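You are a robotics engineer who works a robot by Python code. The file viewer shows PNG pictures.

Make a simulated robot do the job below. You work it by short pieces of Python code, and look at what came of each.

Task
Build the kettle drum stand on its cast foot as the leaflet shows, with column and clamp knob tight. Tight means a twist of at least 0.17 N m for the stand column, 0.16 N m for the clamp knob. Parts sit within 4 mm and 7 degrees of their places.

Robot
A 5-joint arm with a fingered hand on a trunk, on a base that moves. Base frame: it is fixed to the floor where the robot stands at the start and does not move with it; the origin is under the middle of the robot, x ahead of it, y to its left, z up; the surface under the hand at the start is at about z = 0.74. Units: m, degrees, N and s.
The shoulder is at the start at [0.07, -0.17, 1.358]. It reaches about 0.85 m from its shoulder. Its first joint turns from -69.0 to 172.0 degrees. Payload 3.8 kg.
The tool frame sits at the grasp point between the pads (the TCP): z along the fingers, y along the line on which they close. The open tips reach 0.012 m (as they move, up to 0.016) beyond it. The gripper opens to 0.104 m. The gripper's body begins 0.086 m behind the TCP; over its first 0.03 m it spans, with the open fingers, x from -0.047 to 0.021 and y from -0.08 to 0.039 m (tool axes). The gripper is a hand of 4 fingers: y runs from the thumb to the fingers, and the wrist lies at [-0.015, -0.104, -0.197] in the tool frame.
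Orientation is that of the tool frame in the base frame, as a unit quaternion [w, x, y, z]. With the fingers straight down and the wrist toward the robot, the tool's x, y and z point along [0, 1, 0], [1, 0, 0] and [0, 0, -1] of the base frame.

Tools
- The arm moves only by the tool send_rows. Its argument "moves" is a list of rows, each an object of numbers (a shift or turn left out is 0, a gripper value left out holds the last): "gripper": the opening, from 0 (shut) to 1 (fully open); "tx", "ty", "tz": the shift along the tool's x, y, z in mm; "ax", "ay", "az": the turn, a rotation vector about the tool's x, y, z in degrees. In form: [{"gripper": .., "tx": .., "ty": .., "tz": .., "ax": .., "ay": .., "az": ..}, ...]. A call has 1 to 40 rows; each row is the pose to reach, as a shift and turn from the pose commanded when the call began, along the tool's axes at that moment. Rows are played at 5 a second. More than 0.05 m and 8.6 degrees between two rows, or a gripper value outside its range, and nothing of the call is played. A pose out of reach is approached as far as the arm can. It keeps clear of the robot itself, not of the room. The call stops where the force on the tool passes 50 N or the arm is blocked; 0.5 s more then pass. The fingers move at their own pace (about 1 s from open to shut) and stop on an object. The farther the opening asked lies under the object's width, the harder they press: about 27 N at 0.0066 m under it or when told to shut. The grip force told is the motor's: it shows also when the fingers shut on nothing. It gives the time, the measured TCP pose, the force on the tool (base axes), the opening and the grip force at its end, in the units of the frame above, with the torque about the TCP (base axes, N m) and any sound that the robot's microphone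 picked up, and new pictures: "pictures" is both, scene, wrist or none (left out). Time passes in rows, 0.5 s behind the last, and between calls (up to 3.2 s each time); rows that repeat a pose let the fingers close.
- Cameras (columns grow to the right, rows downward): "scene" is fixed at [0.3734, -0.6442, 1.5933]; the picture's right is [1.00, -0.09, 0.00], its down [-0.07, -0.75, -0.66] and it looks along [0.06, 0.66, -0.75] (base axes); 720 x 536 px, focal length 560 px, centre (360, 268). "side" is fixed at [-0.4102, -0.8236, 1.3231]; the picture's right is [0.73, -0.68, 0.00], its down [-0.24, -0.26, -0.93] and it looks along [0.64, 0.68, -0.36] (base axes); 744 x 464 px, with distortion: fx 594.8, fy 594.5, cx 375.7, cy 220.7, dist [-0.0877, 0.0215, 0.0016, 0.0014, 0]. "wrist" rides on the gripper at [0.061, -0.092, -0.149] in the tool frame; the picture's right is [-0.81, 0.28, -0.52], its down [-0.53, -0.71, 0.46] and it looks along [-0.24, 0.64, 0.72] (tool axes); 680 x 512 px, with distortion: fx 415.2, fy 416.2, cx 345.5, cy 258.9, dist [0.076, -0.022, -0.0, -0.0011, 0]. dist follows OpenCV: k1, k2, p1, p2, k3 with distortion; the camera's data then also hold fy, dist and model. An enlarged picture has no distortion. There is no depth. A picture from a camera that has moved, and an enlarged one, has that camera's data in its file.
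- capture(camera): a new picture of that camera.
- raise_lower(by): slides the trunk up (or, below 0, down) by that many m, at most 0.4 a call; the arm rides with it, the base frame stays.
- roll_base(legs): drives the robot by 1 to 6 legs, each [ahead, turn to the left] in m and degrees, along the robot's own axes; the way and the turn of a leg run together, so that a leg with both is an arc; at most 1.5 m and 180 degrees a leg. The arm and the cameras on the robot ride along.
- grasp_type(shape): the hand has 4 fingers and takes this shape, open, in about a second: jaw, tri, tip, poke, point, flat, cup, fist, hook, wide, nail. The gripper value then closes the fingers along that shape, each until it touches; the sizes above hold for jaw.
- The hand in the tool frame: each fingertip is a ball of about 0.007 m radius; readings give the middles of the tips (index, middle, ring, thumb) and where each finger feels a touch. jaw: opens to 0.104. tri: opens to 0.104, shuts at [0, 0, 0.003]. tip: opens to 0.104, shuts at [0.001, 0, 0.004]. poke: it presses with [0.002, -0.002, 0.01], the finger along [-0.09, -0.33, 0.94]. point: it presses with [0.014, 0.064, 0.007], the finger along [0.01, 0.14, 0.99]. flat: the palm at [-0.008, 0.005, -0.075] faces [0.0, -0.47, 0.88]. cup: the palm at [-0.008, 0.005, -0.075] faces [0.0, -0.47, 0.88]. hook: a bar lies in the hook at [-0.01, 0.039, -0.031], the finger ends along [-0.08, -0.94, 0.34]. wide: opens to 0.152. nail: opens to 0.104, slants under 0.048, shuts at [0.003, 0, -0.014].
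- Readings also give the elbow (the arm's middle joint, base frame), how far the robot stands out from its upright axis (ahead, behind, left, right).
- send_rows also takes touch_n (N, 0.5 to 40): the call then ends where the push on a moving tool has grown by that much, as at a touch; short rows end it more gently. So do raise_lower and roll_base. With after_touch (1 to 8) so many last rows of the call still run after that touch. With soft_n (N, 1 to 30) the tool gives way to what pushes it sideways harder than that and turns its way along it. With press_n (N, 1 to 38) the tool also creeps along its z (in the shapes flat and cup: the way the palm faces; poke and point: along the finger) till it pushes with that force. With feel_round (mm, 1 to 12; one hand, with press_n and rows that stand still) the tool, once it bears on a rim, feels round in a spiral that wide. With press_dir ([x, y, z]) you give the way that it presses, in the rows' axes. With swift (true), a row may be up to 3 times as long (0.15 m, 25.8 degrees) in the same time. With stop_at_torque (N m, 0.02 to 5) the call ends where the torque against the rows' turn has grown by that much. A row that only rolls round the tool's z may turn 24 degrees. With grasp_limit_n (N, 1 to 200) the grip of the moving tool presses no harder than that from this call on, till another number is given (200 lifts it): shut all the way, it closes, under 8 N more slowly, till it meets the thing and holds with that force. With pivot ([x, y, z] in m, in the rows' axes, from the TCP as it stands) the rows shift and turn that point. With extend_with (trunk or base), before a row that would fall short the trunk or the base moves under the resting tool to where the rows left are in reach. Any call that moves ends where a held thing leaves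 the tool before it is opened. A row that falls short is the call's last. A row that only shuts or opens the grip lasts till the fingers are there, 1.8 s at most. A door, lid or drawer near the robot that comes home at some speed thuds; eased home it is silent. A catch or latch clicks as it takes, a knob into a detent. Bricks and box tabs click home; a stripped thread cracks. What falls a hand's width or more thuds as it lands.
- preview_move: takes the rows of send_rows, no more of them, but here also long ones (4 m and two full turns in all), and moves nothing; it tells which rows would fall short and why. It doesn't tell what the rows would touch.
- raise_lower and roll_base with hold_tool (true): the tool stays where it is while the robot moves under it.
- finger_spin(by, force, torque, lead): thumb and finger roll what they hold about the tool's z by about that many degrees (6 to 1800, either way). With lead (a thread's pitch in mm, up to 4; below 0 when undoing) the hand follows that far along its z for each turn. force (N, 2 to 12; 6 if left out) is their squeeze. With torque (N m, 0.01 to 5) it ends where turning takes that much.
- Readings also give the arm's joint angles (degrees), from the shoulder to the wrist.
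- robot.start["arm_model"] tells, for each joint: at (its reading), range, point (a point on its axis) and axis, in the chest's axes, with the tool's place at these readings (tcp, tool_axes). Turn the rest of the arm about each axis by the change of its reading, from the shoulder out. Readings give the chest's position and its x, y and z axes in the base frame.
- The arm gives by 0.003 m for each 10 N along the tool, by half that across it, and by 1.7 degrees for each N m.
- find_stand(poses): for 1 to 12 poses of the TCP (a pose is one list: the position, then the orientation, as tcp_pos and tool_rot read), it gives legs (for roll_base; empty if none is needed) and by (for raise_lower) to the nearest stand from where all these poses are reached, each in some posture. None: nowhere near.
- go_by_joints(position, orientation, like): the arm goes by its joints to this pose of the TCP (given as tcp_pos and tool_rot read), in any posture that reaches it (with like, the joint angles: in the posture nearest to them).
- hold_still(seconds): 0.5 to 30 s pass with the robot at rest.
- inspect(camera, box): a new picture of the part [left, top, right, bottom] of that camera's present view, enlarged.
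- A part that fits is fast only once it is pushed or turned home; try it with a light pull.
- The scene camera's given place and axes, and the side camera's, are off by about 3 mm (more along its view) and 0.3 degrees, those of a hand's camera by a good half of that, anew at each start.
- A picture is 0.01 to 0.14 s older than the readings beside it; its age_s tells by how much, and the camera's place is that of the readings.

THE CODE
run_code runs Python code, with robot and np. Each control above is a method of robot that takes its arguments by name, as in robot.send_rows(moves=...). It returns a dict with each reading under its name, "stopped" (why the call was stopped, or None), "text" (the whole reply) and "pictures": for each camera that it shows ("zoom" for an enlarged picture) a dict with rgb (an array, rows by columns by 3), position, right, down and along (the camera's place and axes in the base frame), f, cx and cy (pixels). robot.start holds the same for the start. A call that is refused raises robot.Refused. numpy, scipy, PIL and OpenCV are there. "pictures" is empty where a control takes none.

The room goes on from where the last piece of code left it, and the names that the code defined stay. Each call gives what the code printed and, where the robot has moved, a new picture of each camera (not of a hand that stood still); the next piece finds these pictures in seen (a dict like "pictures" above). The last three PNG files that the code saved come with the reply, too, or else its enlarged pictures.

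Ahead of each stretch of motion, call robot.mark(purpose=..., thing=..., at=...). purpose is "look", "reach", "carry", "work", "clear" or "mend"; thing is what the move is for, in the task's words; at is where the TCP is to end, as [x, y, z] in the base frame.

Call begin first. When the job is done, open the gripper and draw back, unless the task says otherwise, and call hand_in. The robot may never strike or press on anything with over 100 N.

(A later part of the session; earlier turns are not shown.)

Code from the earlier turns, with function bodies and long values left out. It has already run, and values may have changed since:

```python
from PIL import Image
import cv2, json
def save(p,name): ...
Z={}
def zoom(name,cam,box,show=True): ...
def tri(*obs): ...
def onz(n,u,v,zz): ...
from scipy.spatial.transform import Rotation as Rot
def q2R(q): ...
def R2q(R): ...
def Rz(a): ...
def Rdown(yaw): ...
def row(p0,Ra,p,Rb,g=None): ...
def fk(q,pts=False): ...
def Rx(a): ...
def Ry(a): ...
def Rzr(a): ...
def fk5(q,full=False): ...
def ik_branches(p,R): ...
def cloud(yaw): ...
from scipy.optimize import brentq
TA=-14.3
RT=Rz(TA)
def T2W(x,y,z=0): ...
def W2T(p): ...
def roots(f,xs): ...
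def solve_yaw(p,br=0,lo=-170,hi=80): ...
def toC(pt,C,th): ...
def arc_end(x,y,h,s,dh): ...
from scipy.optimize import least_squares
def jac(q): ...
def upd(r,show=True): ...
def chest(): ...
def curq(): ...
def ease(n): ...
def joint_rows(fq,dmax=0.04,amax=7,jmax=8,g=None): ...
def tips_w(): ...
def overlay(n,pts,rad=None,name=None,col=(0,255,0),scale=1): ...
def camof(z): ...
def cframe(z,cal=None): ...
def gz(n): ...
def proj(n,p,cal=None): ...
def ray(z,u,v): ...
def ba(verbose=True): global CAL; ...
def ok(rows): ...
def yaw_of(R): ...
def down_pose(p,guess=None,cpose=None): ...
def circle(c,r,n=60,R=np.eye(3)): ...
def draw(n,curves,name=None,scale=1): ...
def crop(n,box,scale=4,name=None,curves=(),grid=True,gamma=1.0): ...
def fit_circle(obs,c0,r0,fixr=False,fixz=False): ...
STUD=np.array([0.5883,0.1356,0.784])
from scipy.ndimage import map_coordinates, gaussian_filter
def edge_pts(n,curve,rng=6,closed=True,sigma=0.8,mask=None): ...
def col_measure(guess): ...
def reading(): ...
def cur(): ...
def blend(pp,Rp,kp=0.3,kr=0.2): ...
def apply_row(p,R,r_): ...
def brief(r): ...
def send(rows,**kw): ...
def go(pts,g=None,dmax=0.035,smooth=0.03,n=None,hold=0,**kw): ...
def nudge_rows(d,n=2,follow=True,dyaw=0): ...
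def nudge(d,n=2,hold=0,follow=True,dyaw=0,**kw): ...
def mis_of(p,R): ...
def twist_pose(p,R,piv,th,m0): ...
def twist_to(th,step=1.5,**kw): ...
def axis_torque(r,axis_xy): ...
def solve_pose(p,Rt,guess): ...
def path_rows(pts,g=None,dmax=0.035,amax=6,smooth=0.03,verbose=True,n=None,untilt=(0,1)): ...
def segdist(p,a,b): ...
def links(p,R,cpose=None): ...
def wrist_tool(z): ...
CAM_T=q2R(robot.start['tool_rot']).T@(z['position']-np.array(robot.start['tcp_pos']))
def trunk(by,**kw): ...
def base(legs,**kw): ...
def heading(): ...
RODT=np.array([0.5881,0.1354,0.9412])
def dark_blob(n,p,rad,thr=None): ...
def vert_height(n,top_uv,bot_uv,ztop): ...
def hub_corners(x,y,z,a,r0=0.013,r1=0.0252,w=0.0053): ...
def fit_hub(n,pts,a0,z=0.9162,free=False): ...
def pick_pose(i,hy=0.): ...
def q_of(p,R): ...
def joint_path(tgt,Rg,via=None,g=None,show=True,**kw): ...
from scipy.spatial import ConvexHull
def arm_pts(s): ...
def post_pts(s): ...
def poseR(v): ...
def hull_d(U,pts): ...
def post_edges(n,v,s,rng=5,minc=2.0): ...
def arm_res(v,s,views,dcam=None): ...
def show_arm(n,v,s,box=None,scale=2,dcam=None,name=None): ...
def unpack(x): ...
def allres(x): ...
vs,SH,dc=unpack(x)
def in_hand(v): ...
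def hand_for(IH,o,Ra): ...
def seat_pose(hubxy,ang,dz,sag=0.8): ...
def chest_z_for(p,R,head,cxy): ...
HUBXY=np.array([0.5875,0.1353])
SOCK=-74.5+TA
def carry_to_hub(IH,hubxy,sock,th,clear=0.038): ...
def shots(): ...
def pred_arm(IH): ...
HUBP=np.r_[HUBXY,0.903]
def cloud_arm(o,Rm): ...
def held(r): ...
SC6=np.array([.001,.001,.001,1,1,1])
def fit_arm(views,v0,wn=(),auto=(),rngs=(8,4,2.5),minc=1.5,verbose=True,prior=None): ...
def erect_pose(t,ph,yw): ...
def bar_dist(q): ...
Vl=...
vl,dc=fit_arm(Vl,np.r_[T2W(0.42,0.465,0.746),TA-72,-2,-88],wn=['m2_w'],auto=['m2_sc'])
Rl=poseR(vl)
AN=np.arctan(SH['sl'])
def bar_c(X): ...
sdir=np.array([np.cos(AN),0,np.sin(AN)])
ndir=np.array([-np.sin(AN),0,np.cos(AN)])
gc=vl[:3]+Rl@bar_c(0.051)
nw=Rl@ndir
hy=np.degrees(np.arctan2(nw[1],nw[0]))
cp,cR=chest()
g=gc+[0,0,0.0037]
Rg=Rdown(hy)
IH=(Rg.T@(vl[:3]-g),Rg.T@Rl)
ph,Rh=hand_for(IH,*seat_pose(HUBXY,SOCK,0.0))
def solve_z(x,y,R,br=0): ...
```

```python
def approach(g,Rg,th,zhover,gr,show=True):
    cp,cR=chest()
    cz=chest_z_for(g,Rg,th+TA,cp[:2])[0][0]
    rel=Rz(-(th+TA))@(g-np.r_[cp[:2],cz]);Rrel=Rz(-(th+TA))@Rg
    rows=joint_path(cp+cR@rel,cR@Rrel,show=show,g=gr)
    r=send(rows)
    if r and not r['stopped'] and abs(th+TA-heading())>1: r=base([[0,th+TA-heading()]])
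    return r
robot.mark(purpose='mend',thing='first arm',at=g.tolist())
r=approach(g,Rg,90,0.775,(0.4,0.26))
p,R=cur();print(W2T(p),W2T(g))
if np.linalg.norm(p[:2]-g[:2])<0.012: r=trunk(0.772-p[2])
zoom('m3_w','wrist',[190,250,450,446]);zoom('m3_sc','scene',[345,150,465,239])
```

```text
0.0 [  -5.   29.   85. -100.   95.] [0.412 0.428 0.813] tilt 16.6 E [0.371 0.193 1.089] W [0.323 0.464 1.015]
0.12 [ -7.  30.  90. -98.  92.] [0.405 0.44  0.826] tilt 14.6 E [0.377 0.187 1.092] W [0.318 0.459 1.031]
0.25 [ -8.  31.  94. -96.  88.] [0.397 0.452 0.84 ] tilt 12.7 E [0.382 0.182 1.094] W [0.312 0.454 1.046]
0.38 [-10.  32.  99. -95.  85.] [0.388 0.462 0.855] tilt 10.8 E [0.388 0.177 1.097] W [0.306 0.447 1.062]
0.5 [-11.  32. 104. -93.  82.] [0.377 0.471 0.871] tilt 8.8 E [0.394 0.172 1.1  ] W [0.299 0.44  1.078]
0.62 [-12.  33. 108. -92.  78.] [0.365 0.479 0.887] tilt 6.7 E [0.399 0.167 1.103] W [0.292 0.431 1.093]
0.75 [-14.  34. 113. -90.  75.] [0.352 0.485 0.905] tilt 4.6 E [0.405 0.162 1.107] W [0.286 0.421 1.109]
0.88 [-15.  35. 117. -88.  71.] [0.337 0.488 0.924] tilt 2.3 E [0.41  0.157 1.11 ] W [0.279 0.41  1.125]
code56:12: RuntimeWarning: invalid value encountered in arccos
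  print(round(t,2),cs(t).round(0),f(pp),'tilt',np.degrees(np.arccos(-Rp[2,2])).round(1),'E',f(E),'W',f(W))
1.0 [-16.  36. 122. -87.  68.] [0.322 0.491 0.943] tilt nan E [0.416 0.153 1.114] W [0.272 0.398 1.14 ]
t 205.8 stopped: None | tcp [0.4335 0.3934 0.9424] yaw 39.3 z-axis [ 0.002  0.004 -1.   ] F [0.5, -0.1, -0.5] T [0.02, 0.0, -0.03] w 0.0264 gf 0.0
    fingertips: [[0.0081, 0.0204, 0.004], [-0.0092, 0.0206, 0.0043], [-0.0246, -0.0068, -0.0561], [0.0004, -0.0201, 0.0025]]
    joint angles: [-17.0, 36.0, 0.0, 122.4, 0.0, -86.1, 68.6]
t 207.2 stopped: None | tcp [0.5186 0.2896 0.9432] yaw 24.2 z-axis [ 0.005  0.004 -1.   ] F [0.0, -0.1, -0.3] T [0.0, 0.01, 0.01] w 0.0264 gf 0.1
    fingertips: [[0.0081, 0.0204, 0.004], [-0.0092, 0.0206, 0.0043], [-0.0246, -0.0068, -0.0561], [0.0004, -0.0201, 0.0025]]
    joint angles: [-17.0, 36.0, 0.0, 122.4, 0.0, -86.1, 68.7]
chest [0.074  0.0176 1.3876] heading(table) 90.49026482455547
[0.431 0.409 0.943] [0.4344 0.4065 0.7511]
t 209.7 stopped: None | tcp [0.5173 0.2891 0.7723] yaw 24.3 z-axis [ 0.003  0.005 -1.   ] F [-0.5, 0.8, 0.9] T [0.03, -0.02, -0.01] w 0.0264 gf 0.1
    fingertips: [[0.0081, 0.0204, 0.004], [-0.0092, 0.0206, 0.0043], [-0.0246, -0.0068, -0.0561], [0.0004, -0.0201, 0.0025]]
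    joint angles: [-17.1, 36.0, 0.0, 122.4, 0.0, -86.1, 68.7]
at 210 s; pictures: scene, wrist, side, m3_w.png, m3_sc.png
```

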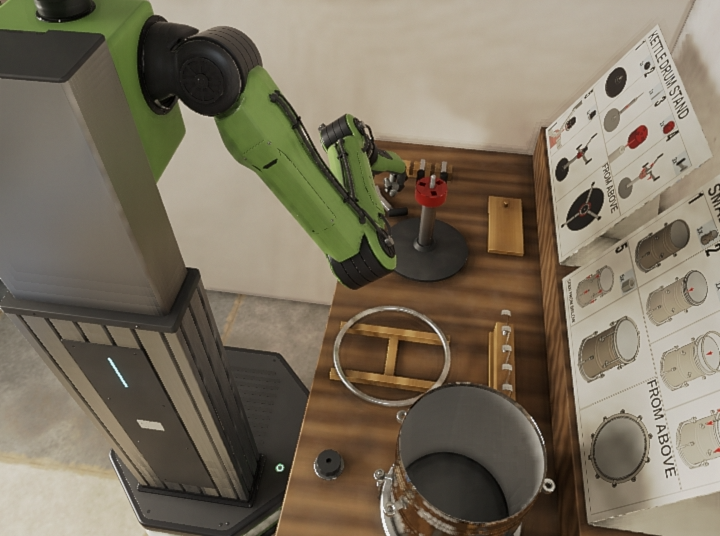

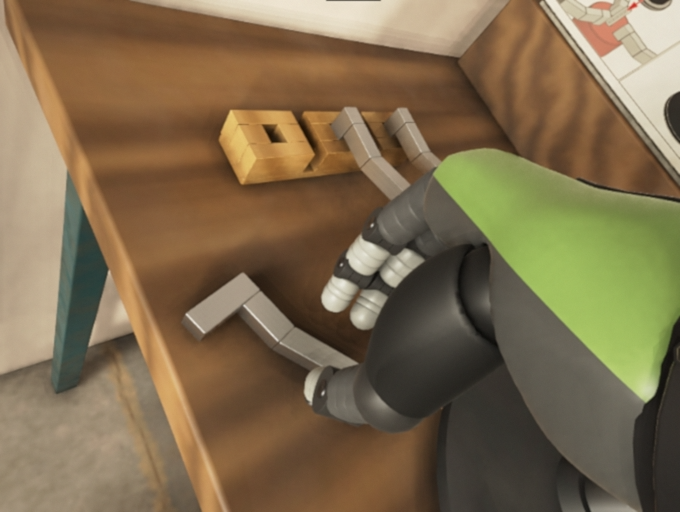

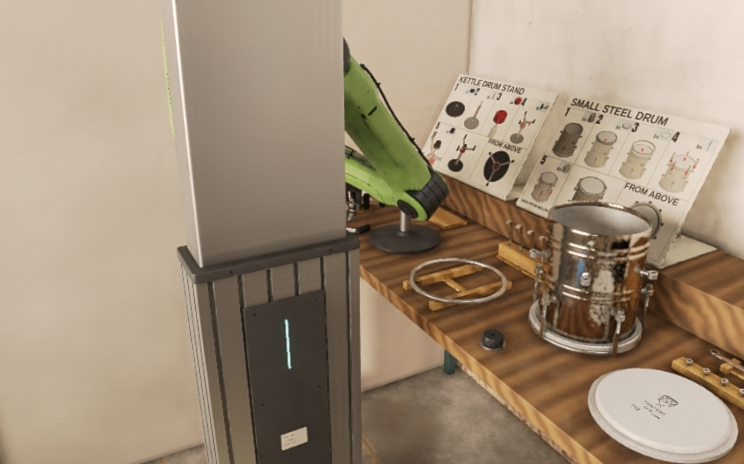

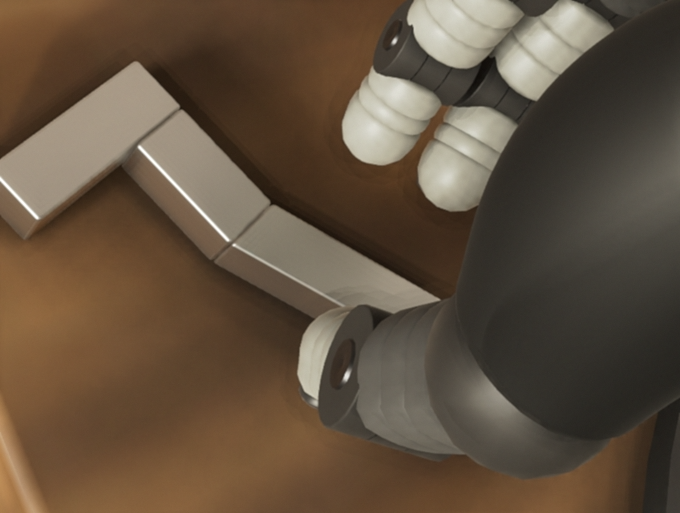

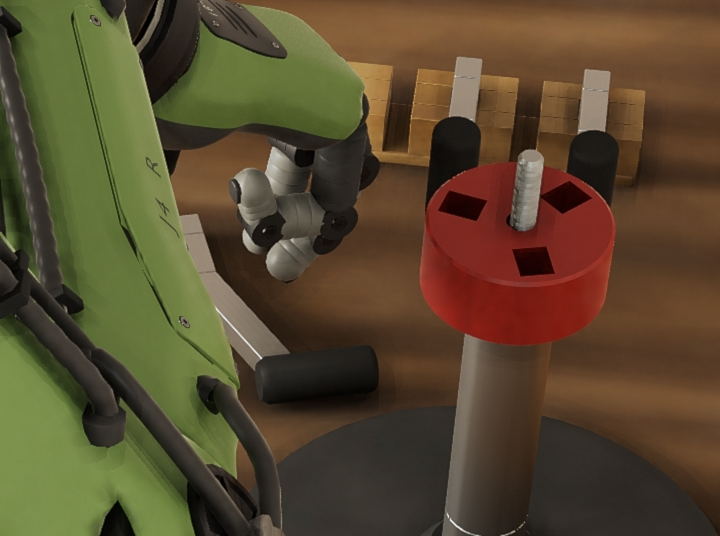

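```python
def wrist_shift(n,pts,v):
    A=arm_pts(SH);Ra_=poseR(v)
    s=least_squares(lambda d:np.concatenate([proj(n,Ra_@A[k]+v[:3]+d*0.001)-u for k,u in pts.items()]),np.zeros(3));return s.x*0.001,np.sqrt(np.mean(s.fun**2))
d,e=wrist_shift('m3_w',{'tbl':(136,60),'tsl':(180,107),'usl':(137,145),'bsl':(38,221),'bsr':(25,238),'tkl':(272,203),'ukl':(230,243),'ukr':(213,260)},vl);print(d,e)
pw,Rw=wrist_tool(Z['m3_w']);rel=Rw.T@(gc+d-pw);print('bar centre in tool',rel,'section dir in tool',Rw.T@(Rl@sdir))
p,R=cur()
mv=R@np.array([rel[0],rel[1]-0.0002,0]);mv[2]=-0.008;print(mv)
r=nudge(mv,n=2)
r=trunk(-(rel[2]-0.008-0.004)-0.002,touch_n=2.5)
zoom('m4_w','wrist',[170,240,430,436]);zoom('m4_sc','scene',[345,150,465,239])
```

```text
[-0.0022 -0.0013  0.0006] 1.5714512589932366
bar centre in tool [-0.0053  0.001   0.0239] section dir in tool [-0.9992 -0.0104 -0.0384]
[ 0.0029 -0.0045 -0.008 ]
t 210.6 stopped: None | tcp [0.5194 0.2854 0.7646] yaw 24.5 z-axis [-0.002  0.001 -1.   ] F [-0.5, 0.3, 0.2] T [-0.02, 0.03, -0.01] w 0.0264 gf 0.1
    fingertips: [[0.0081, 0.0204, 0.004], [-0.0092, 0.0206, 0.0043], [-0.0246, -0.0068, -0.0561], [0.0004, -0.0201, 0.0025]]
    joint angles: [-18.1, 36.3, 0.0, 121.1, 0.0, -84.0, 69.4]
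t 212.2 stopped: the force on the tool changed by as much as was asked; the commanded pose is now the measured one | tcp [0.5211 0.2863 0.7514] yaw 24.4 z-axis [-0.001  0.003 -1.   ] F [0.1, 0.4, 0.5] T [-0.01, 0.02, -0.02] w 0.0269 gf 0.1
    fingertips: [[0.0081, 0.0204, 0.004], [-0.0092, 0.0206, 0.0043], [-0.0246, -0.0068, -0.0561], [0.0004, -0.0201, 0.0025]]
    touch: [-, -, -, [0.0043, -0.0244, 0.0126]]
    joint angles: [-18.0, 36.4, 0.0, 121.4, 0.0, -84.2, 69.4]
    stopped: the force on the tool changed by as much as was asked; the commanded pose is now the measured one
at 212 s; pictures: scene, wrist, side, m4_w.png, m4_sc.png
```

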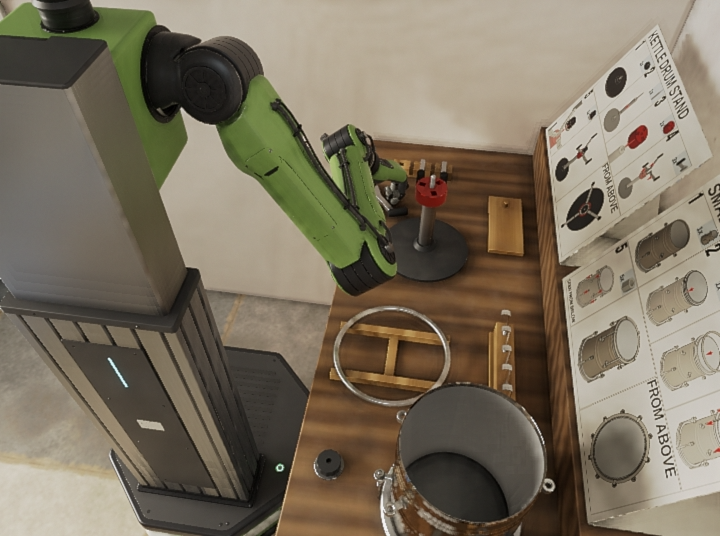

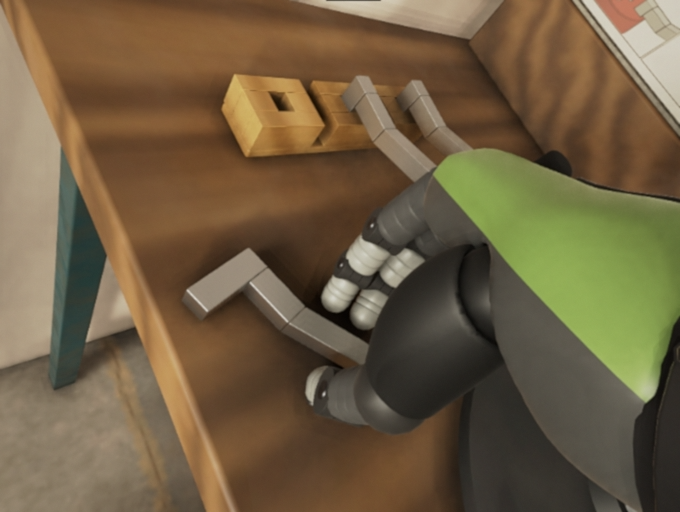

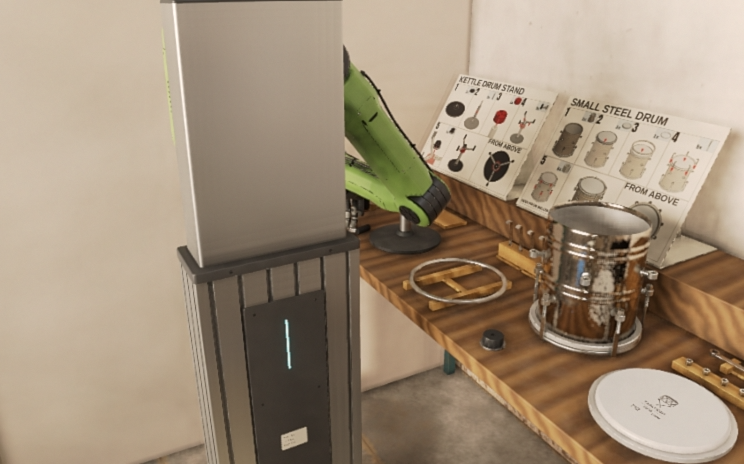

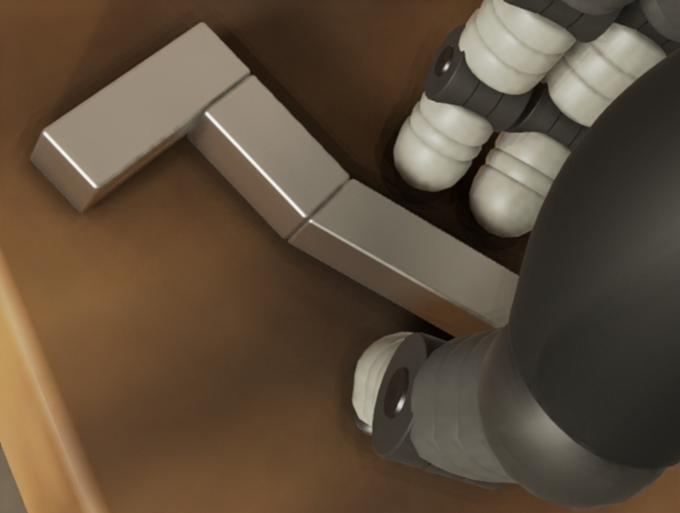

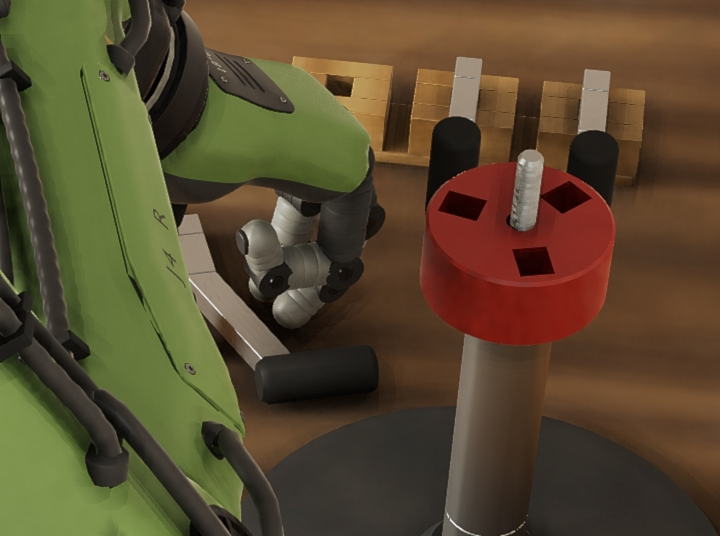

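```python
r=brief(robot.send_rows(moves=[{'tz':0.6,'gripper':0.12},{'tz':0.6,'gripper':0.0},{'tz':0.6,'gripper':0.0},{'tz':0.6,'gripper':0.0}],grasp_limit_n=12))
zoom('m5_w','wrist',[170,240,430,436])
if r['text'].split('touch:')[-1].split('\n')[0].count('[')>=4:
    r=trunk(0.03)
    zoom('m6_w','wrist',[170,240,430,436]);zoom('m6_sc','scene',[345,140,465,229])
```

```text
t 213.5 stopped: None | tcp [0.5195 0.2864 0.7537] yaw 24.4 z-axis [-0.001  0.003 -1.   ] F [-2.2, -2.4, 5.8] T [-0.06, 0.18, 0.0] w 0.0014 gf 11.5
    mean force: [-1.06, -1.45, 5.4]
    fingertips: [[0.0089, 0.0063, 0.0048], [-0.0084, 0.0086, 0.0039], [-0.0246, -0.0068, -0.0561], [-0.0013, -0.0161, 0.0038]]
    touch: [[0.0098, 0.0013, 0.005], [-0.0095, 0.0021, 0.004], -, [0.0004, -0.0169, 0.0098]]
    joint angles: [-17.7, 36.1, 0.0, 121.3, 0.0, -84.5, 69.1]
t 214.6 stopped: None | tcp [0.521  0.2858 0.78  ] yaw 24.4 z-axis [-0.001  0.003 -1.   ] F [0.2, -0.2, -0.1] T [0.01, 0.0, 0.0] w 0.0028 gf 11.9
    fingertips: [[0.008, 0.0073, 0.004], [-0.009, 0.0081, 0.0043], [-0.0254, -0.0055, -0.0635], [-0.0005, -0.0142, 0.0028]]
    touch: [[0.0079, 0.0025, 0.0034], [-0.0104, 0.0032, 0.0037], -, [-0.0012, -0.0088, 0.0026]]
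    joint angles: [-18.0, 36.3, 0.0, 120.9, 0.0, -83.8, 69.4]
at 215 s; pictures: scene, wrist, side, m5_w.png, m6_w.png, m6_sc.png
```

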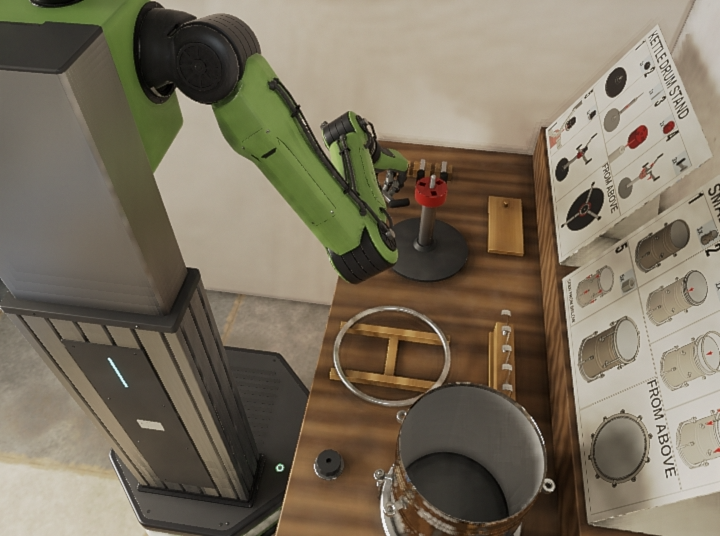

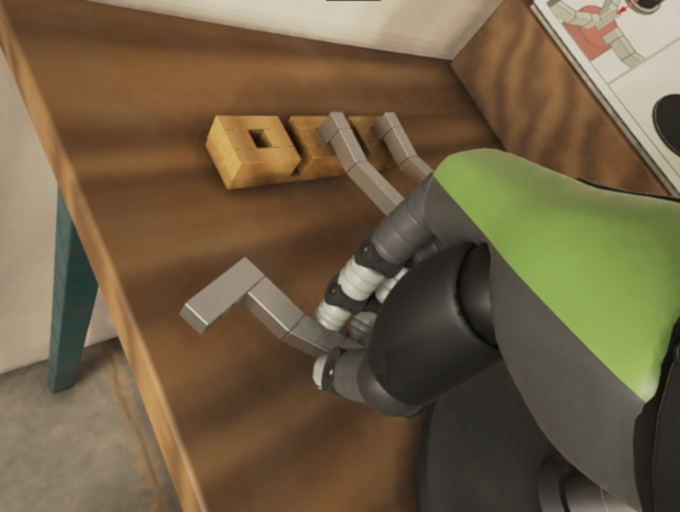

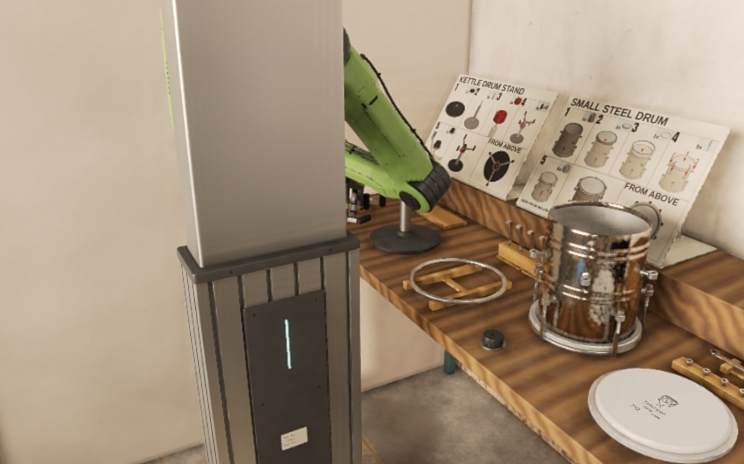

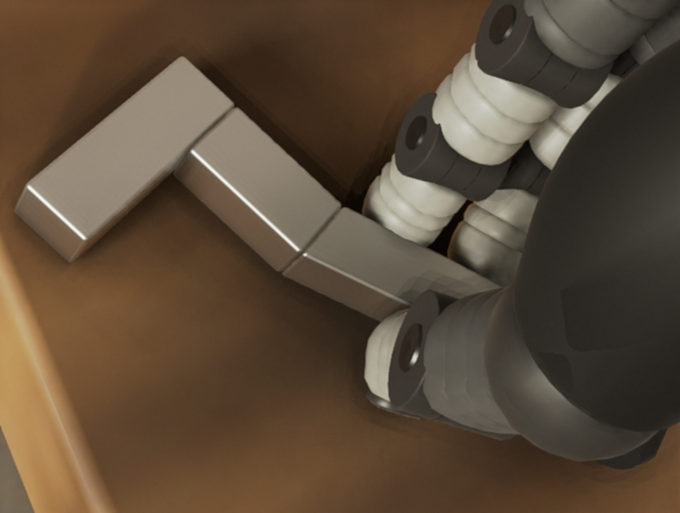

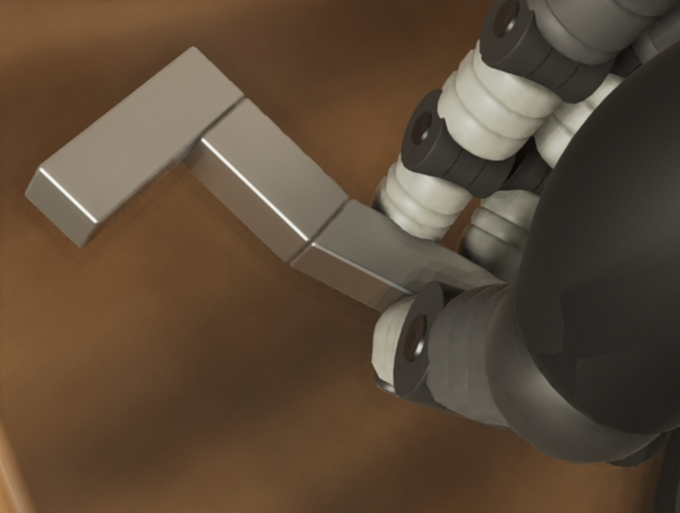

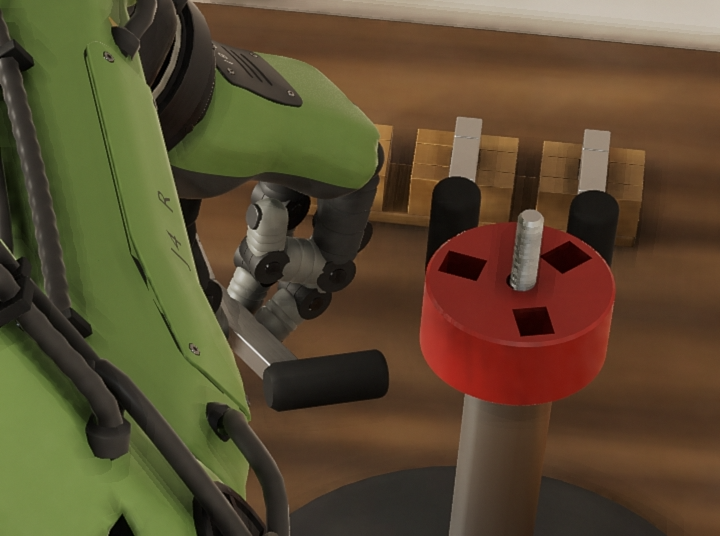

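```python
Vg={'m6_w':dict(pts={'tbl':(193.5,46),'tsl':(245,96),'usl':(200,138),'bbl':(39.5,166.5),'bbr':(24,194),'bsl':(97.5,223),'bsr':(81,248),'tkl':(349.5,198),'ukl':(310,242),'ukr':(290,263)},lines=[(('tkl','tjl'),(490,275)),(('ukl','ujl'),(410,292))]),'m6_sc':dict(post=[(388,375),(378,351),(380,397),(275,410),(264,385),(272,362)])}
vg,dc=fit_arm(Vg,vl+[0,0,0.03,0,0,0],wn=['m6_w'],auto=['m6_sc'])
def in_hand_w(v,n,dc):
    pw,Rw=wrist_tool(Z[n]);return Rw.T@(v[:3]+dc[n]-pw),Rw.T@poseR(v)
IH=in_hand_w(vg,'m6_w',dc);print(IH, in_hand(vg)[0])
print('contacts in arm frame',[(IH[1].T@(np.array(t)-IH[0])*1000).round(1) for t in ([0.0079,0.0025,0.0036],[-0.0104,0.0032,0.0039],[-0.0012,-0.0088,0.0027])])
show_arm('m6_w',vg,SH,[10,20,540,340],2,dc)
cp,cR=chest()
ph,Rh=hand_for(IH,*seat_pose(HUBXY,SOCK,0.0))
def heading_for(p,R,cz,lo=20,hi=50):
    cp,_=chest()
    f=lambda th:ik_branches(Rz(-th-TA)@(p-np.r_[cp[:2],cz]),Rz(-th-TA)@R)[0][1]
    th=brentq(f,lo,hi);return th,ik_branches(Rz(-th-TA)@(p-np.r_[cp[:2],cz]),Rz(-th-TA)@R)[0]
for cz in (1.25,1.3,1.35): print(cz,heading_for(ph,Rh,cz))
CZ=1.33;TH,(qi,_,_)=heading_for(ph,Rh,CZ)
qa=q_of(*cur())[0];czt=cp[2]+0.22
for t in np.linspace(0,1,9):
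    pp,Rp,E,W=fk5(qa+(qi-qa)*t,True);f=lambda v:W2T(np.r_[cp[:2],czt]+Rz(TH+TA)@v).round(3)
    Aw=cloud_arm(pp+Rp@IH[0],Rp@IH[1]);Aw=np.array([f(a) for a in Aw])
    print(round(t,2),(qa+(qi-qa)*t).round(0),f(pp),'E',f(E),'W',f(W),'cam',f(pp+Rp@CAM_T),'part low',Aw[:,2].min(),'to rod',min(segdist(a,W2T(STUD),W2T(RODT)) for a in Aw).round(3),np.linalg.svd(jac(qa+(qi-qa)*t))[1][-1].round(3))
```

```text
arm(table) [0.4145 0.4507 0.7734] dir -68.81 sag -2.24 roll -90.74 wrist offs [-1.4  0.2 -0.2] rms 0.89
(array([0.0468, 0.0114, 0.0066]), array([[-0.9533, -0.0365, -0.2997],
       [-0.2989, -0.0249,  0.954 ],
       [-0.0423,  0.999 ,  0.0129]])) [0.0477 0.013  0.0077]
contacts in arm frame [array([39.9, -1.3,  3.2]), array([57.1, -0.4,  9.3]), array([52. , -1.6, -4.9])]
1.25 (36.9097625721756, (array([-14.6753,  -6.9674,  97.7585,  43.2774, -29.0688]), np.float64(4.189589387541227e-15), True))
1.3 (36.1136368805399, (array([-11.74  ,  -6.4204,  84.7601,  53.2702, -28.5067]), np.float64(-1.9028138090658443e-15), True))
1.35 (35.252299673129556, (array([ -7.0134,  -5.9513,  69.0579,  64.1817, -28.0371]), np.float64(5.518582146943366e-15), True))
0.0 [-18.  36. 121. -84.  69.] [ 0.58  -0.053  1.001] E [ 0.293 -0.257  1.185] W [ 0.475 -0.039  1.198] cam [0.509 0.029 1.152] part low 0.989 to rod 0.272 0.116
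0.12 [-17.  31. 115. -66.  57.] [ 0.596 -0.003  0.979] E [ 0.278 -0.236  1.167] W [ 0.478 -0.033  1.167] cam [0.497 0.045 1.129] part low 0.963 to rod 0.222 0.123
0.25 [-16.  26. 110. -48.  45.] [0.607 0.046 0.968] E [ 0.263 -0.213  1.152] W [ 0.476 -0.024  1.136] cam [0.481 0.059 1.105] part low 0.949 to rod 0.178 0.132
0.38 [-15.  20. 104. -30.  33.] [0.613 0.092 0.967] E [ 0.249 -0.188  1.139] W [ 0.47  -0.012  1.104] cam [0.465 0.073 1.078] part low 0.947 to rod 0.138 0.134
0.5 [-14.  15.  98. -12.  21.] [0.615 0.133 0.976] E [ 0.234 -0.161  1.129] W [0.46  0.004 1.073] cam [0.45 0.09 1.05] part low 0.958 to rod 0.103 0.126
0.62 [-12.  10.  93.   6.   8.] [0.61  0.167 0.993] E [ 0.22  -0.133  1.121] W [0.445 0.024 1.044] cam [0.435 0.11  1.022] part low 0.969 to rod 0.077 0.118
0.75 [-11.   4.  87.  24.  -4.] [0.598 0.191 1.018] E [ 0.207 -0.105  1.117] W [0.426 0.048 1.018] cam [0.422 0.135 0.998] part low 0.986 to rod 0.066 0.109
0.88 [-10.  -1.  81.  42. -16.] [0.579 0.206 1.046] E [ 0.194 -0.075  1.115] W [0.403 0.076 0.995] cam [0.41  0.164 0.98 ] part low 1.011 to rod 0.075 0.102
1.0 [ -9.  -6.  76.  60. -28.] [0.55  0.21  1.075] E [ 0.181 -0.046  1.116] W [0.377 0.107 0.977] cam [0.398 0.193 0.969] part low 1.04 to rod 0.1 0.097
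at 215 s; pictures: m6_w_a.png
```

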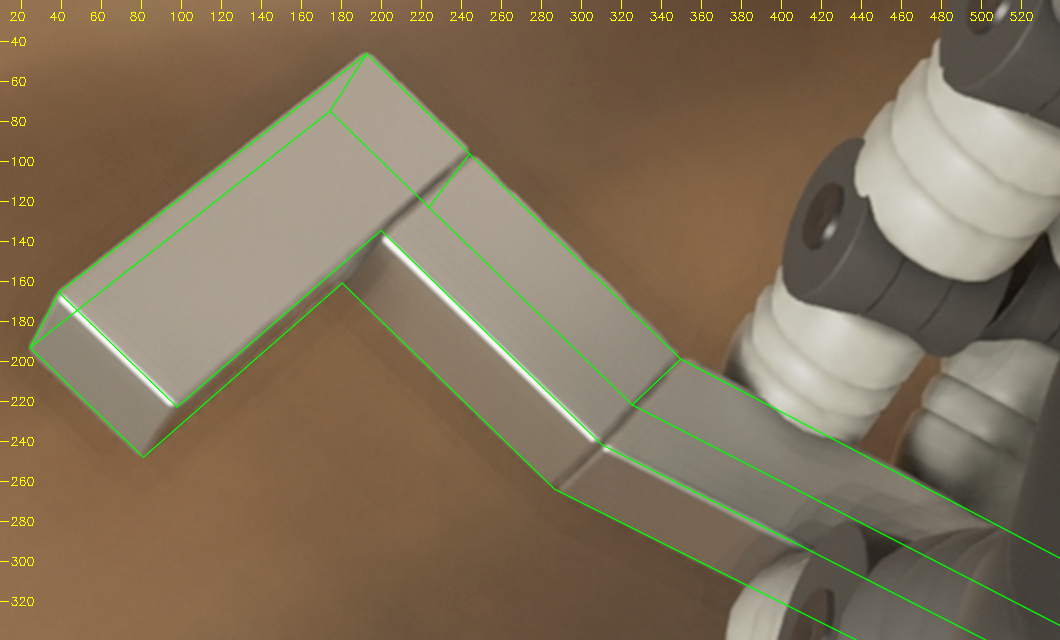

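```python
def ntouch(r): return r['text'].split('touch:')[-1].split('\n')[0].count('[')-1 if 'touch:' in r['text'] else 0
robot.mark(purpose='carry',thing='first arm',at=(ph-[0,0,0.018]).tolist())
r=trunk(0.22)
if ntouch(r)>=3: r=base([[0,TH+TA-heading()]])
if ntouch(r)>=3:
    cp,cR=chest()
    pp,Rp=fk5(qi)
    rows=joint_path(cp+cR@pp,cR@Rp,show=False,dmax=0.025,amax=6,jmax=7)
    r=send(rows)
if ntouch(r)>=3: r=trunk(ph[2]+0.022-cur()[0][2])
zoom('n_w','wrist',[130,210,430,436],False);zoom('n_sc','scene',[380,135,500,224],False);zoom('n_sd','side',[350,115,474,192],False)
v=pred_arm(IH);print(v)
show_arm('n_w',v,SH,None,1);show_arm('n_sc',v,SH,None,1);show_arm('n_sd',v,SH,None,1)
```

```text
t 217.6 stopped: None | tcp [0.5225 0.2847 1.0007] yaw 24.4 z-axis [ 0.001  0.002 -1.   ] F [-0.6, 0.4, -0.6] T [-0.01, 0.05, 0.0] w 0.0017 gf 12.2
    fingertips: [[0.0095, 0.0051, 0.0044], [-0.0093, 0.0078, 0.0045], [-0.0246, -0.0036, -0.0652], [-0.0024, -0.015, 0.0028]]
    touch: [[0.0092, 0.0011, 0.0058], [-0.01, 0.004, 0.004], -, [-0.0008, -0.0098, 0.004]]
    joint angles: [-18.0, 36.5, 0.0, 121.2, 0.0, -84.1, 69.5]
t 220.5 stopped: None | tcp [ 0.5536 -0.1873  1.0012] yaw -29.6 z-axis [ 0.004  0.    -1.   ] F [-0.2, -0.9, -1.3] T [-0.02, 0.01, 0.05] w 0.0021 gf 12.6
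    fingertips: [[0.009, 0.0048, 0.004], [-0.0093, 0.0078, 0.0045], [-0.0246, -0.0036, -0.0652], [-0.0024, -0.015, 0.0028]]
    touch: [[0.0088, 0.0013, 0.0041], [-0.0104, 0.0025, 0.004], -, [-0.0011, -0.0099, 0.0044]]
    joint angles: [-17.9, 36.4, 0.0, 121.2, 0.0, -84.1, 69.4]
chest [0.0735 0.0175 1.4519] heading(table) 36.57698375050341
t 226.9 stopped: None | tcp [0.5835 0.0736 1.0739] yaw 97.5 z-axis [0.996 0.085 0.014] F [0.3, 0.1, -0.7] T [-0.01, 0.01, 0.02] w 0.0019 gf 12.0
    fingertips: [[0.009, 0.0048, 0.004], [-0.0093, 0.0078, 0.0045], [-0.0246, -0.0036, -0.0652], [-0.001, -0.0146, 0.0037]]
    touch: [[0.0091, 0.0009, 0.0036], [-0.009, 0.0026, 0.0037], -, [0.0003, -0.0097, 0.0037]]
    joint angles: [-9.3, -5.7, 0.0, 75.8, 0.0, 59.7, -27.9]
t 228.7 stopped: None | tcp [0.5828 0.0743 0.9746] yaw 97.6 z-axis [0.996 0.087 0.014] F [0.2, -0.5, -0.1] T [0.02, -0.04, 0.0] w 0.0017 gf 12.5
    fingertips: [[0.01, 0.0053, 0.0043], [-0.008, 0.0067, 0.0041], [-0.0246, -0.0036, -0.0652], [0.0004, -0.0149, 0.0034]]
    touch: [[0.0086, 0.0009, 0.0048], [-0.0079, 0.0025, 0.004], -, [0.0006, -0.01, 0.0047]]
    joint angles: [-9.1, -5.7, 0.0, 75.2, 0.0, 60.2, -27.8]
[  0.586    0.1232   0.9713 -87.707    0.7704  -0.0057]
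at 229 s; pictures: scene, wrist, side, n_w_a.png, n_sc_a.png, n_sd_a.png
```

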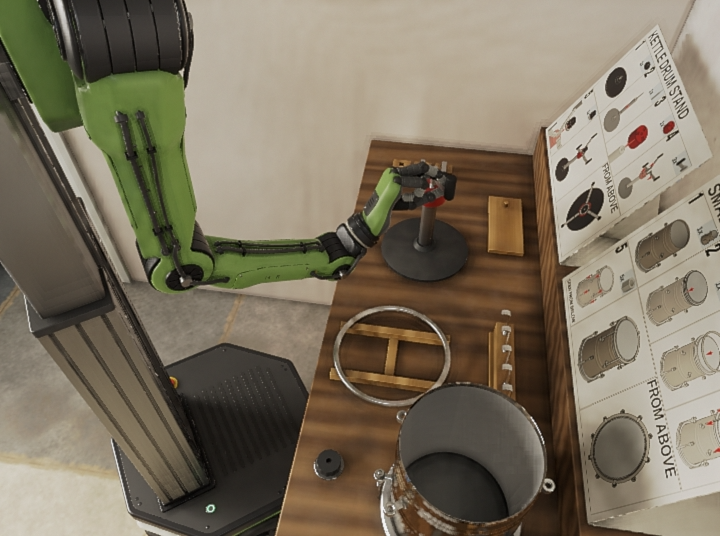

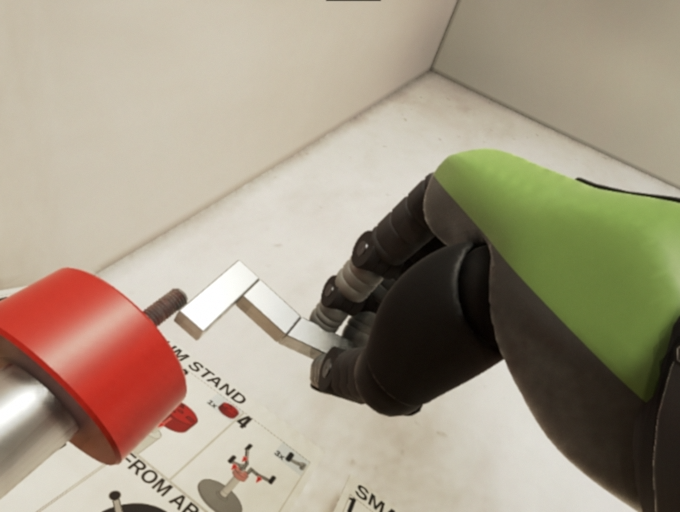

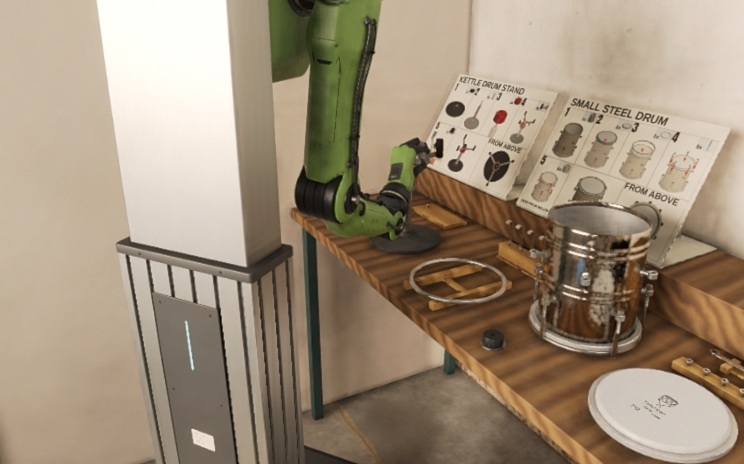

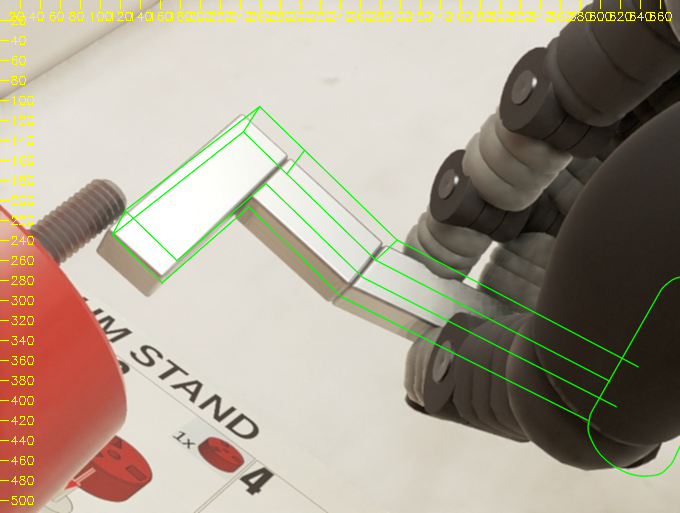

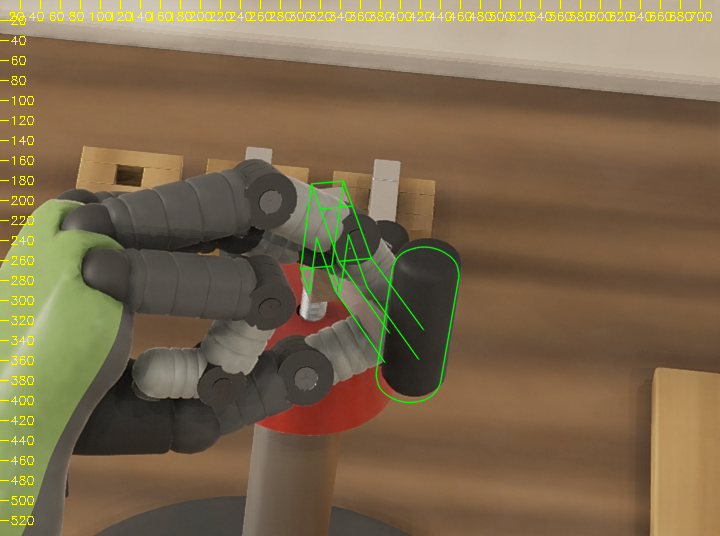

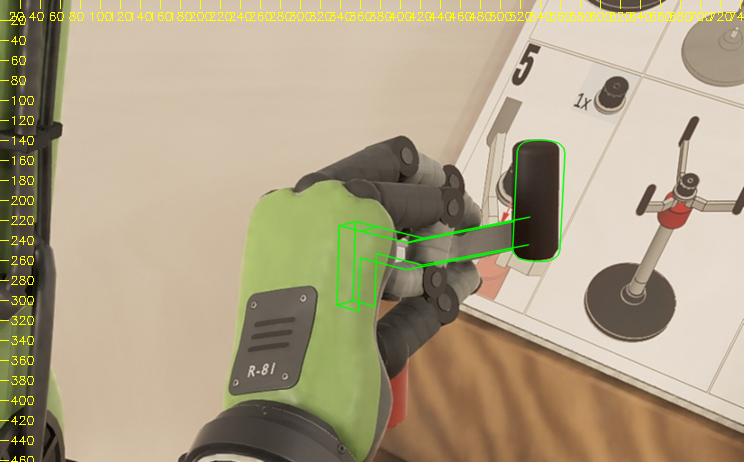

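```python
zoom('n_wh','wrist',[0,250,290,468]);zoom('n_wp','wrist',[160,245,340,380])
def hub_pts(c,r,ct=0.001,cb=0.0005,z0=0.8906,z1=0.9162):
    return np.vstack([circle([c[0],c[1],z],rr,96) for z,rr in ((z0,r-cb),(z0+cb,r),(z1-ct,r),(z1,r-ct))])
def red_edge(n,pts3,rng=6,npts=120):
    z=gz(n);im=z['rgb'].astype(float);g=gaussian_filter((im[...,0]-1.0*im[...,1])/(im[...,0]+im[...,1]+10),0.7)
    U=proj(z,pts3);Hh=U[ConvexHull(U).vertices];Hh=np.vstack([Hh,Hh[:1]])
    Ls=np.r_[0,np.cumsum(np.linalg.norm(np.diff(Hh,axis=0),axis=1))];t=np.linspace(0,Ls[-1],npts,endpoint=False)
    Q=np.c_[np.interp(t,Ls,Hh[:,0]),np.interp(t,Ls,Hh[:,1])];T=np.roll(Q,-1,0)-np.roll(Q,1,0);T/=np.linalg.norm(T,axis=1)[:,None];N=np.c_[T[:,1],-T[:,0]]
    ch=[gaussian_filter(im[...,k],0.7) for k in range(3)];ss=np.arange(-rng,rng+.01,0.25);out=[]
    for q,nn in zip(Q,N):
        xy=q+ss[:,None]*nn
        if xy.min()<1 or xy[:,0].max()>g.shape[1]-2 or xy[:,1].max()>g.shape[0]-2: continue
        pr=map_coordinates(g,[xy[:,1],xy[:,0]],order=1)
        if pr.max()<0.38 or pr[-1]>0.3: continue
        gr=np.linalg.norm([np.gradient(map_coordinates(c,[xy[:,1],xy[:,0]],order=1)) for c in ch],axis=0)
        j0=np.argmin(np.gradient(pr));lo=max(0,j0-8);j=lo+np.argmax(gr[lo:j0+9]);out.append(xy[j])
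    return np.array(out).reshape(-1,2)
x=np.array([0.5875,0.1353,0.029,0.8906,0.9162])
hp=lambda x:hub_pts(x[:2],x[2],z0=x[3],z1=x[4])
for rng in (6,3):
    E_={n:red_edge(n,hp(x),rng) for n in ('m2_sc','i_sd')}
    so=least_squares(lambda y:np.concatenate([hull_d(proj(n,hp(y*.001)),e) for n,e in E_.items()]),x*1000,loss='soft_l1',f_scale=0.5);x=so.x*.001
print(x,[len(e) for e in E_.values()],np.sqrt(np.mean(so.fun**2)));HUBFIT=x.copy()
print(tri(('m2_sc',531,157),('i_sd',338,292)))
fit_hub('m2_sc',[(450,190.5),(487.5,198.5),(476.5,219.5),(438,210),(568,181),(591,196),(563,214),(540,198),(511.5,249),(545.5,247),(554.5,273),(519,275.5)],-88,free=True)
```

```text
[0.5874 0.1356 0.0294 0.8904 0.9161] [114, 63] 0.4390313215270518
(array([0.5882, 0.1355, 0.9413]), [0.0, 0.0])
m2_sc hub [0.5874 0.1353] angle(table) -74.69 [0.0127 0.025  0.0053] rms px 0.86
at 229 s; pictures: n_wh.png, n_wp.png
```

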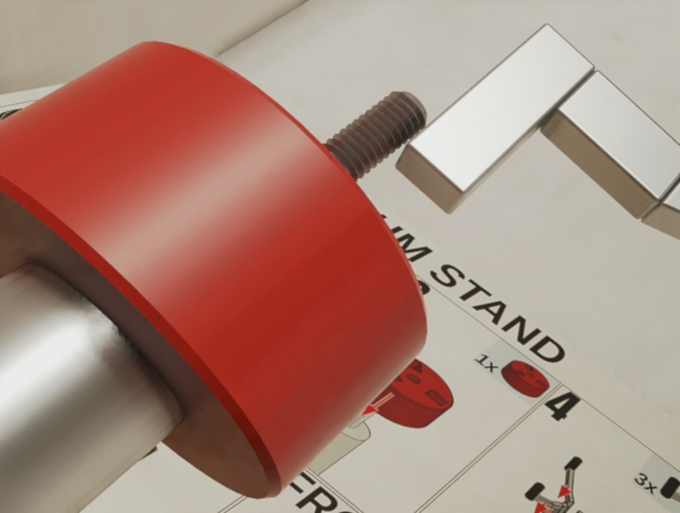

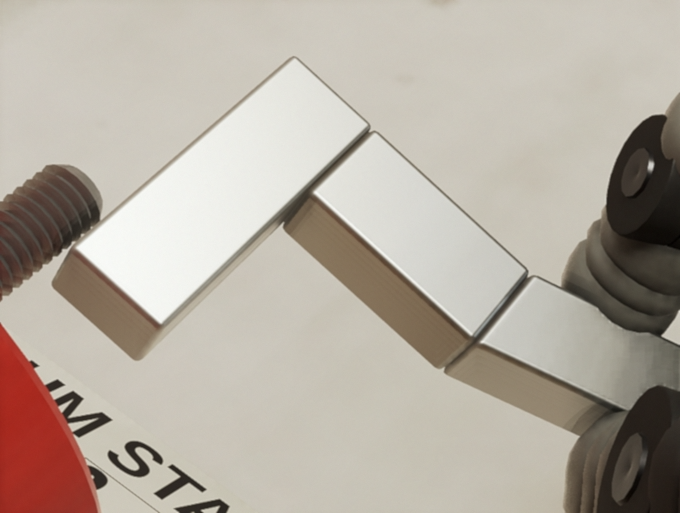

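```python
def wcorr(z,d):
    Q=Rot.from_rotvec(d[3:],degrees=True).as_matrix();o=dict(z)
    o['position']=np.array(z['position'])+np.array(d[:3])*0.001
    for k in('right','down','along'): o[k]=Q@np.array(z[k])
    return o
def rod_pts(): return np.vstack([circle([0.5882,0.1355,z],r_,40) for z,r_ in ((0.90,0.004),(0.9403,0.004),(0.9413,0.003))])
def joint_fit(v0,wpts,wlines,hubview,fixed,rodpts=(),hubc=None,sockpts=None,rounds=(10,4,2.5),verbose=True):
    """wpts: {view:{name:uv}}; hubview: wrist view with the hub; fixed: views with the post"""
    x=np.r_[v0/SC6,np.zeros(6)];hpts=hub_pts(hubc if hubc is not None else HUBFIT[:2],0.0294,cb=0.001,z0=0.8904,z1=0.9161)
    Ed={};HE=None
    def res(y):
        v=y[:6]*SC6;d=y[6:];out=[d[:3]/1.5,d[3:]/0.3]
        for n in set(wpts)|set(wlines):
            Z['_t']=wcorr(Z[n],d);out.append(arm_res(v,SH,{'_t':dict(pts=wpts.get(n,{}),lines=wlines.get(n,[]))}))
        for n,e in Ed.items(): out.append(arm_res(v,SH,{n:dict(post=e)}))
        zc=wcorr(Z[hubview],d)
        if HE is not None and len(HE): out.append(hull_d(proj(zc,hpts),HE)*0.5)
        if len(rodpts): out.append(hull_d(proj(zc,rod_pts()),np.array(rodpts))*0.6)
        if sockpts is not None:
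            U=proj(zc,hub_corners(*sockpts[1],0.9161,sockpts[2],0.0127,0.025,0.0053))
            out+= [(U[np.argmin(np.linalg.norm(U-q,axis=1))]-q)*0.8 for q in sockpts[0]]
        return np.concatenate(out)
    for rng in rounds:
        for n in fixed: Ed[n]=post_edges(n,x[:6]*SC6,SH,rng,1.5)
        HE=red_edge(Z['_h'] if Z.update(_h=wcorr(Z[hubview],x[6:])) is None else None,hpts,rng*2.2)
        so=least_squares(res,x,loss='soft_l1');x=so.x
    v=x[:6]*SC6
    if verbose:
        cov=np.linalg.pinv(so.jac.T@so.jac)
        print('arm',v[:3],'dir(table)',round(v[3]-TA,2),'sag',round(v[4],2),'roll',round(v[5],2),'| wrist corr',x[6:].round(2),'rms',np.sqrt(np.mean(so.fun**2)).round(2),'sd',np.sqrt(np.diag(cov))[:6].round(2),[len(e) for e in Ed.values()],len(HE))
    return v,x[6:]
def peg_err(v,hubxy,sock):
    b=v[:3]+poseR(v)@np.array([0,0,-SH['L']]);s_=np.r_[hubxy,0.9161]+Rz(sock)@np.array([0.01885,0,0]);e=b-s_
    print('peg end - socket: world',(e*1000).round(2),' (radial, tangential, up)',(Rz(-sock)@e*1000).round(2),'heading err',round(v[3]-sock,2));return e
HUBXY=np.array([0.5874,0.1355]);SOCK=-74.6+TA
WP={'n_wp':{'tbl':(294,55.5),'tsl':(371,126),'bbl':(73,245),'bbr':(51,285),'bsl':(163,326),'bsr':(138,361),'tkl':(531,273),'ukl':(476,340),'ukr':(444,370),'usl':(309,192)}}
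WL={'n_wp':[(('tkl','tjl'),(600,311)),(('ukl','ujl'),(610,406)),(('ukr','ujr'),(575,432))]}
RP=[(330,143),(360,118),(390,96),(408,91),(426,108),(420,130),(390,155),(362,177)]
vn,dw=joint_fit(v+[0,0.001,0,0,0,0],WP,WL,'n_wh',['n_sc','n_sd'],RP)
e=peg_err(vn,HUBXY,SOCK)
Z['_a']=wcorr(Z['n_wh'],dw);im=show_arm('_a',vn,SH,None,2,name=False)
for pts3 in (hub_pts(HUBFIT[:2],0.0294,cb=0.001),rod_pts()):
    U=proj(Z['_a'],pts3);cv2.polylines(im,[(((U[ConvexHull(U).vertices]+.5)*2-.5)*16).astype(np.int32)],True,(0,255,255),1,cv2.LINE_AA,4)
Image.fromarray(im).save('jf.png');show_arm('n_sc',vn,SH,[290,160,480,420],3);show_arm('n_sd',vn,SH,[380,120,590,290],4)
```

```text
arm [0.5862 0.1252 0.9668] dir(table) -72.16 sag -1.8 roll 0.29 | wrist corr [-0.43  0.62 -0.61  0.    0.19  0.14] rms 1.0 sd [0.52 0.12 0.25 0.34 0.15 0.21] [69, 69] 36
peg end - socket: world [-1.37  7.58 17.96]  (radial, tangential, up) [-7.6  -1.23 17.96] heading err 2.44
at 229 s; pictures: jf.png, n_sc_a.png, n_sd_a.png
```

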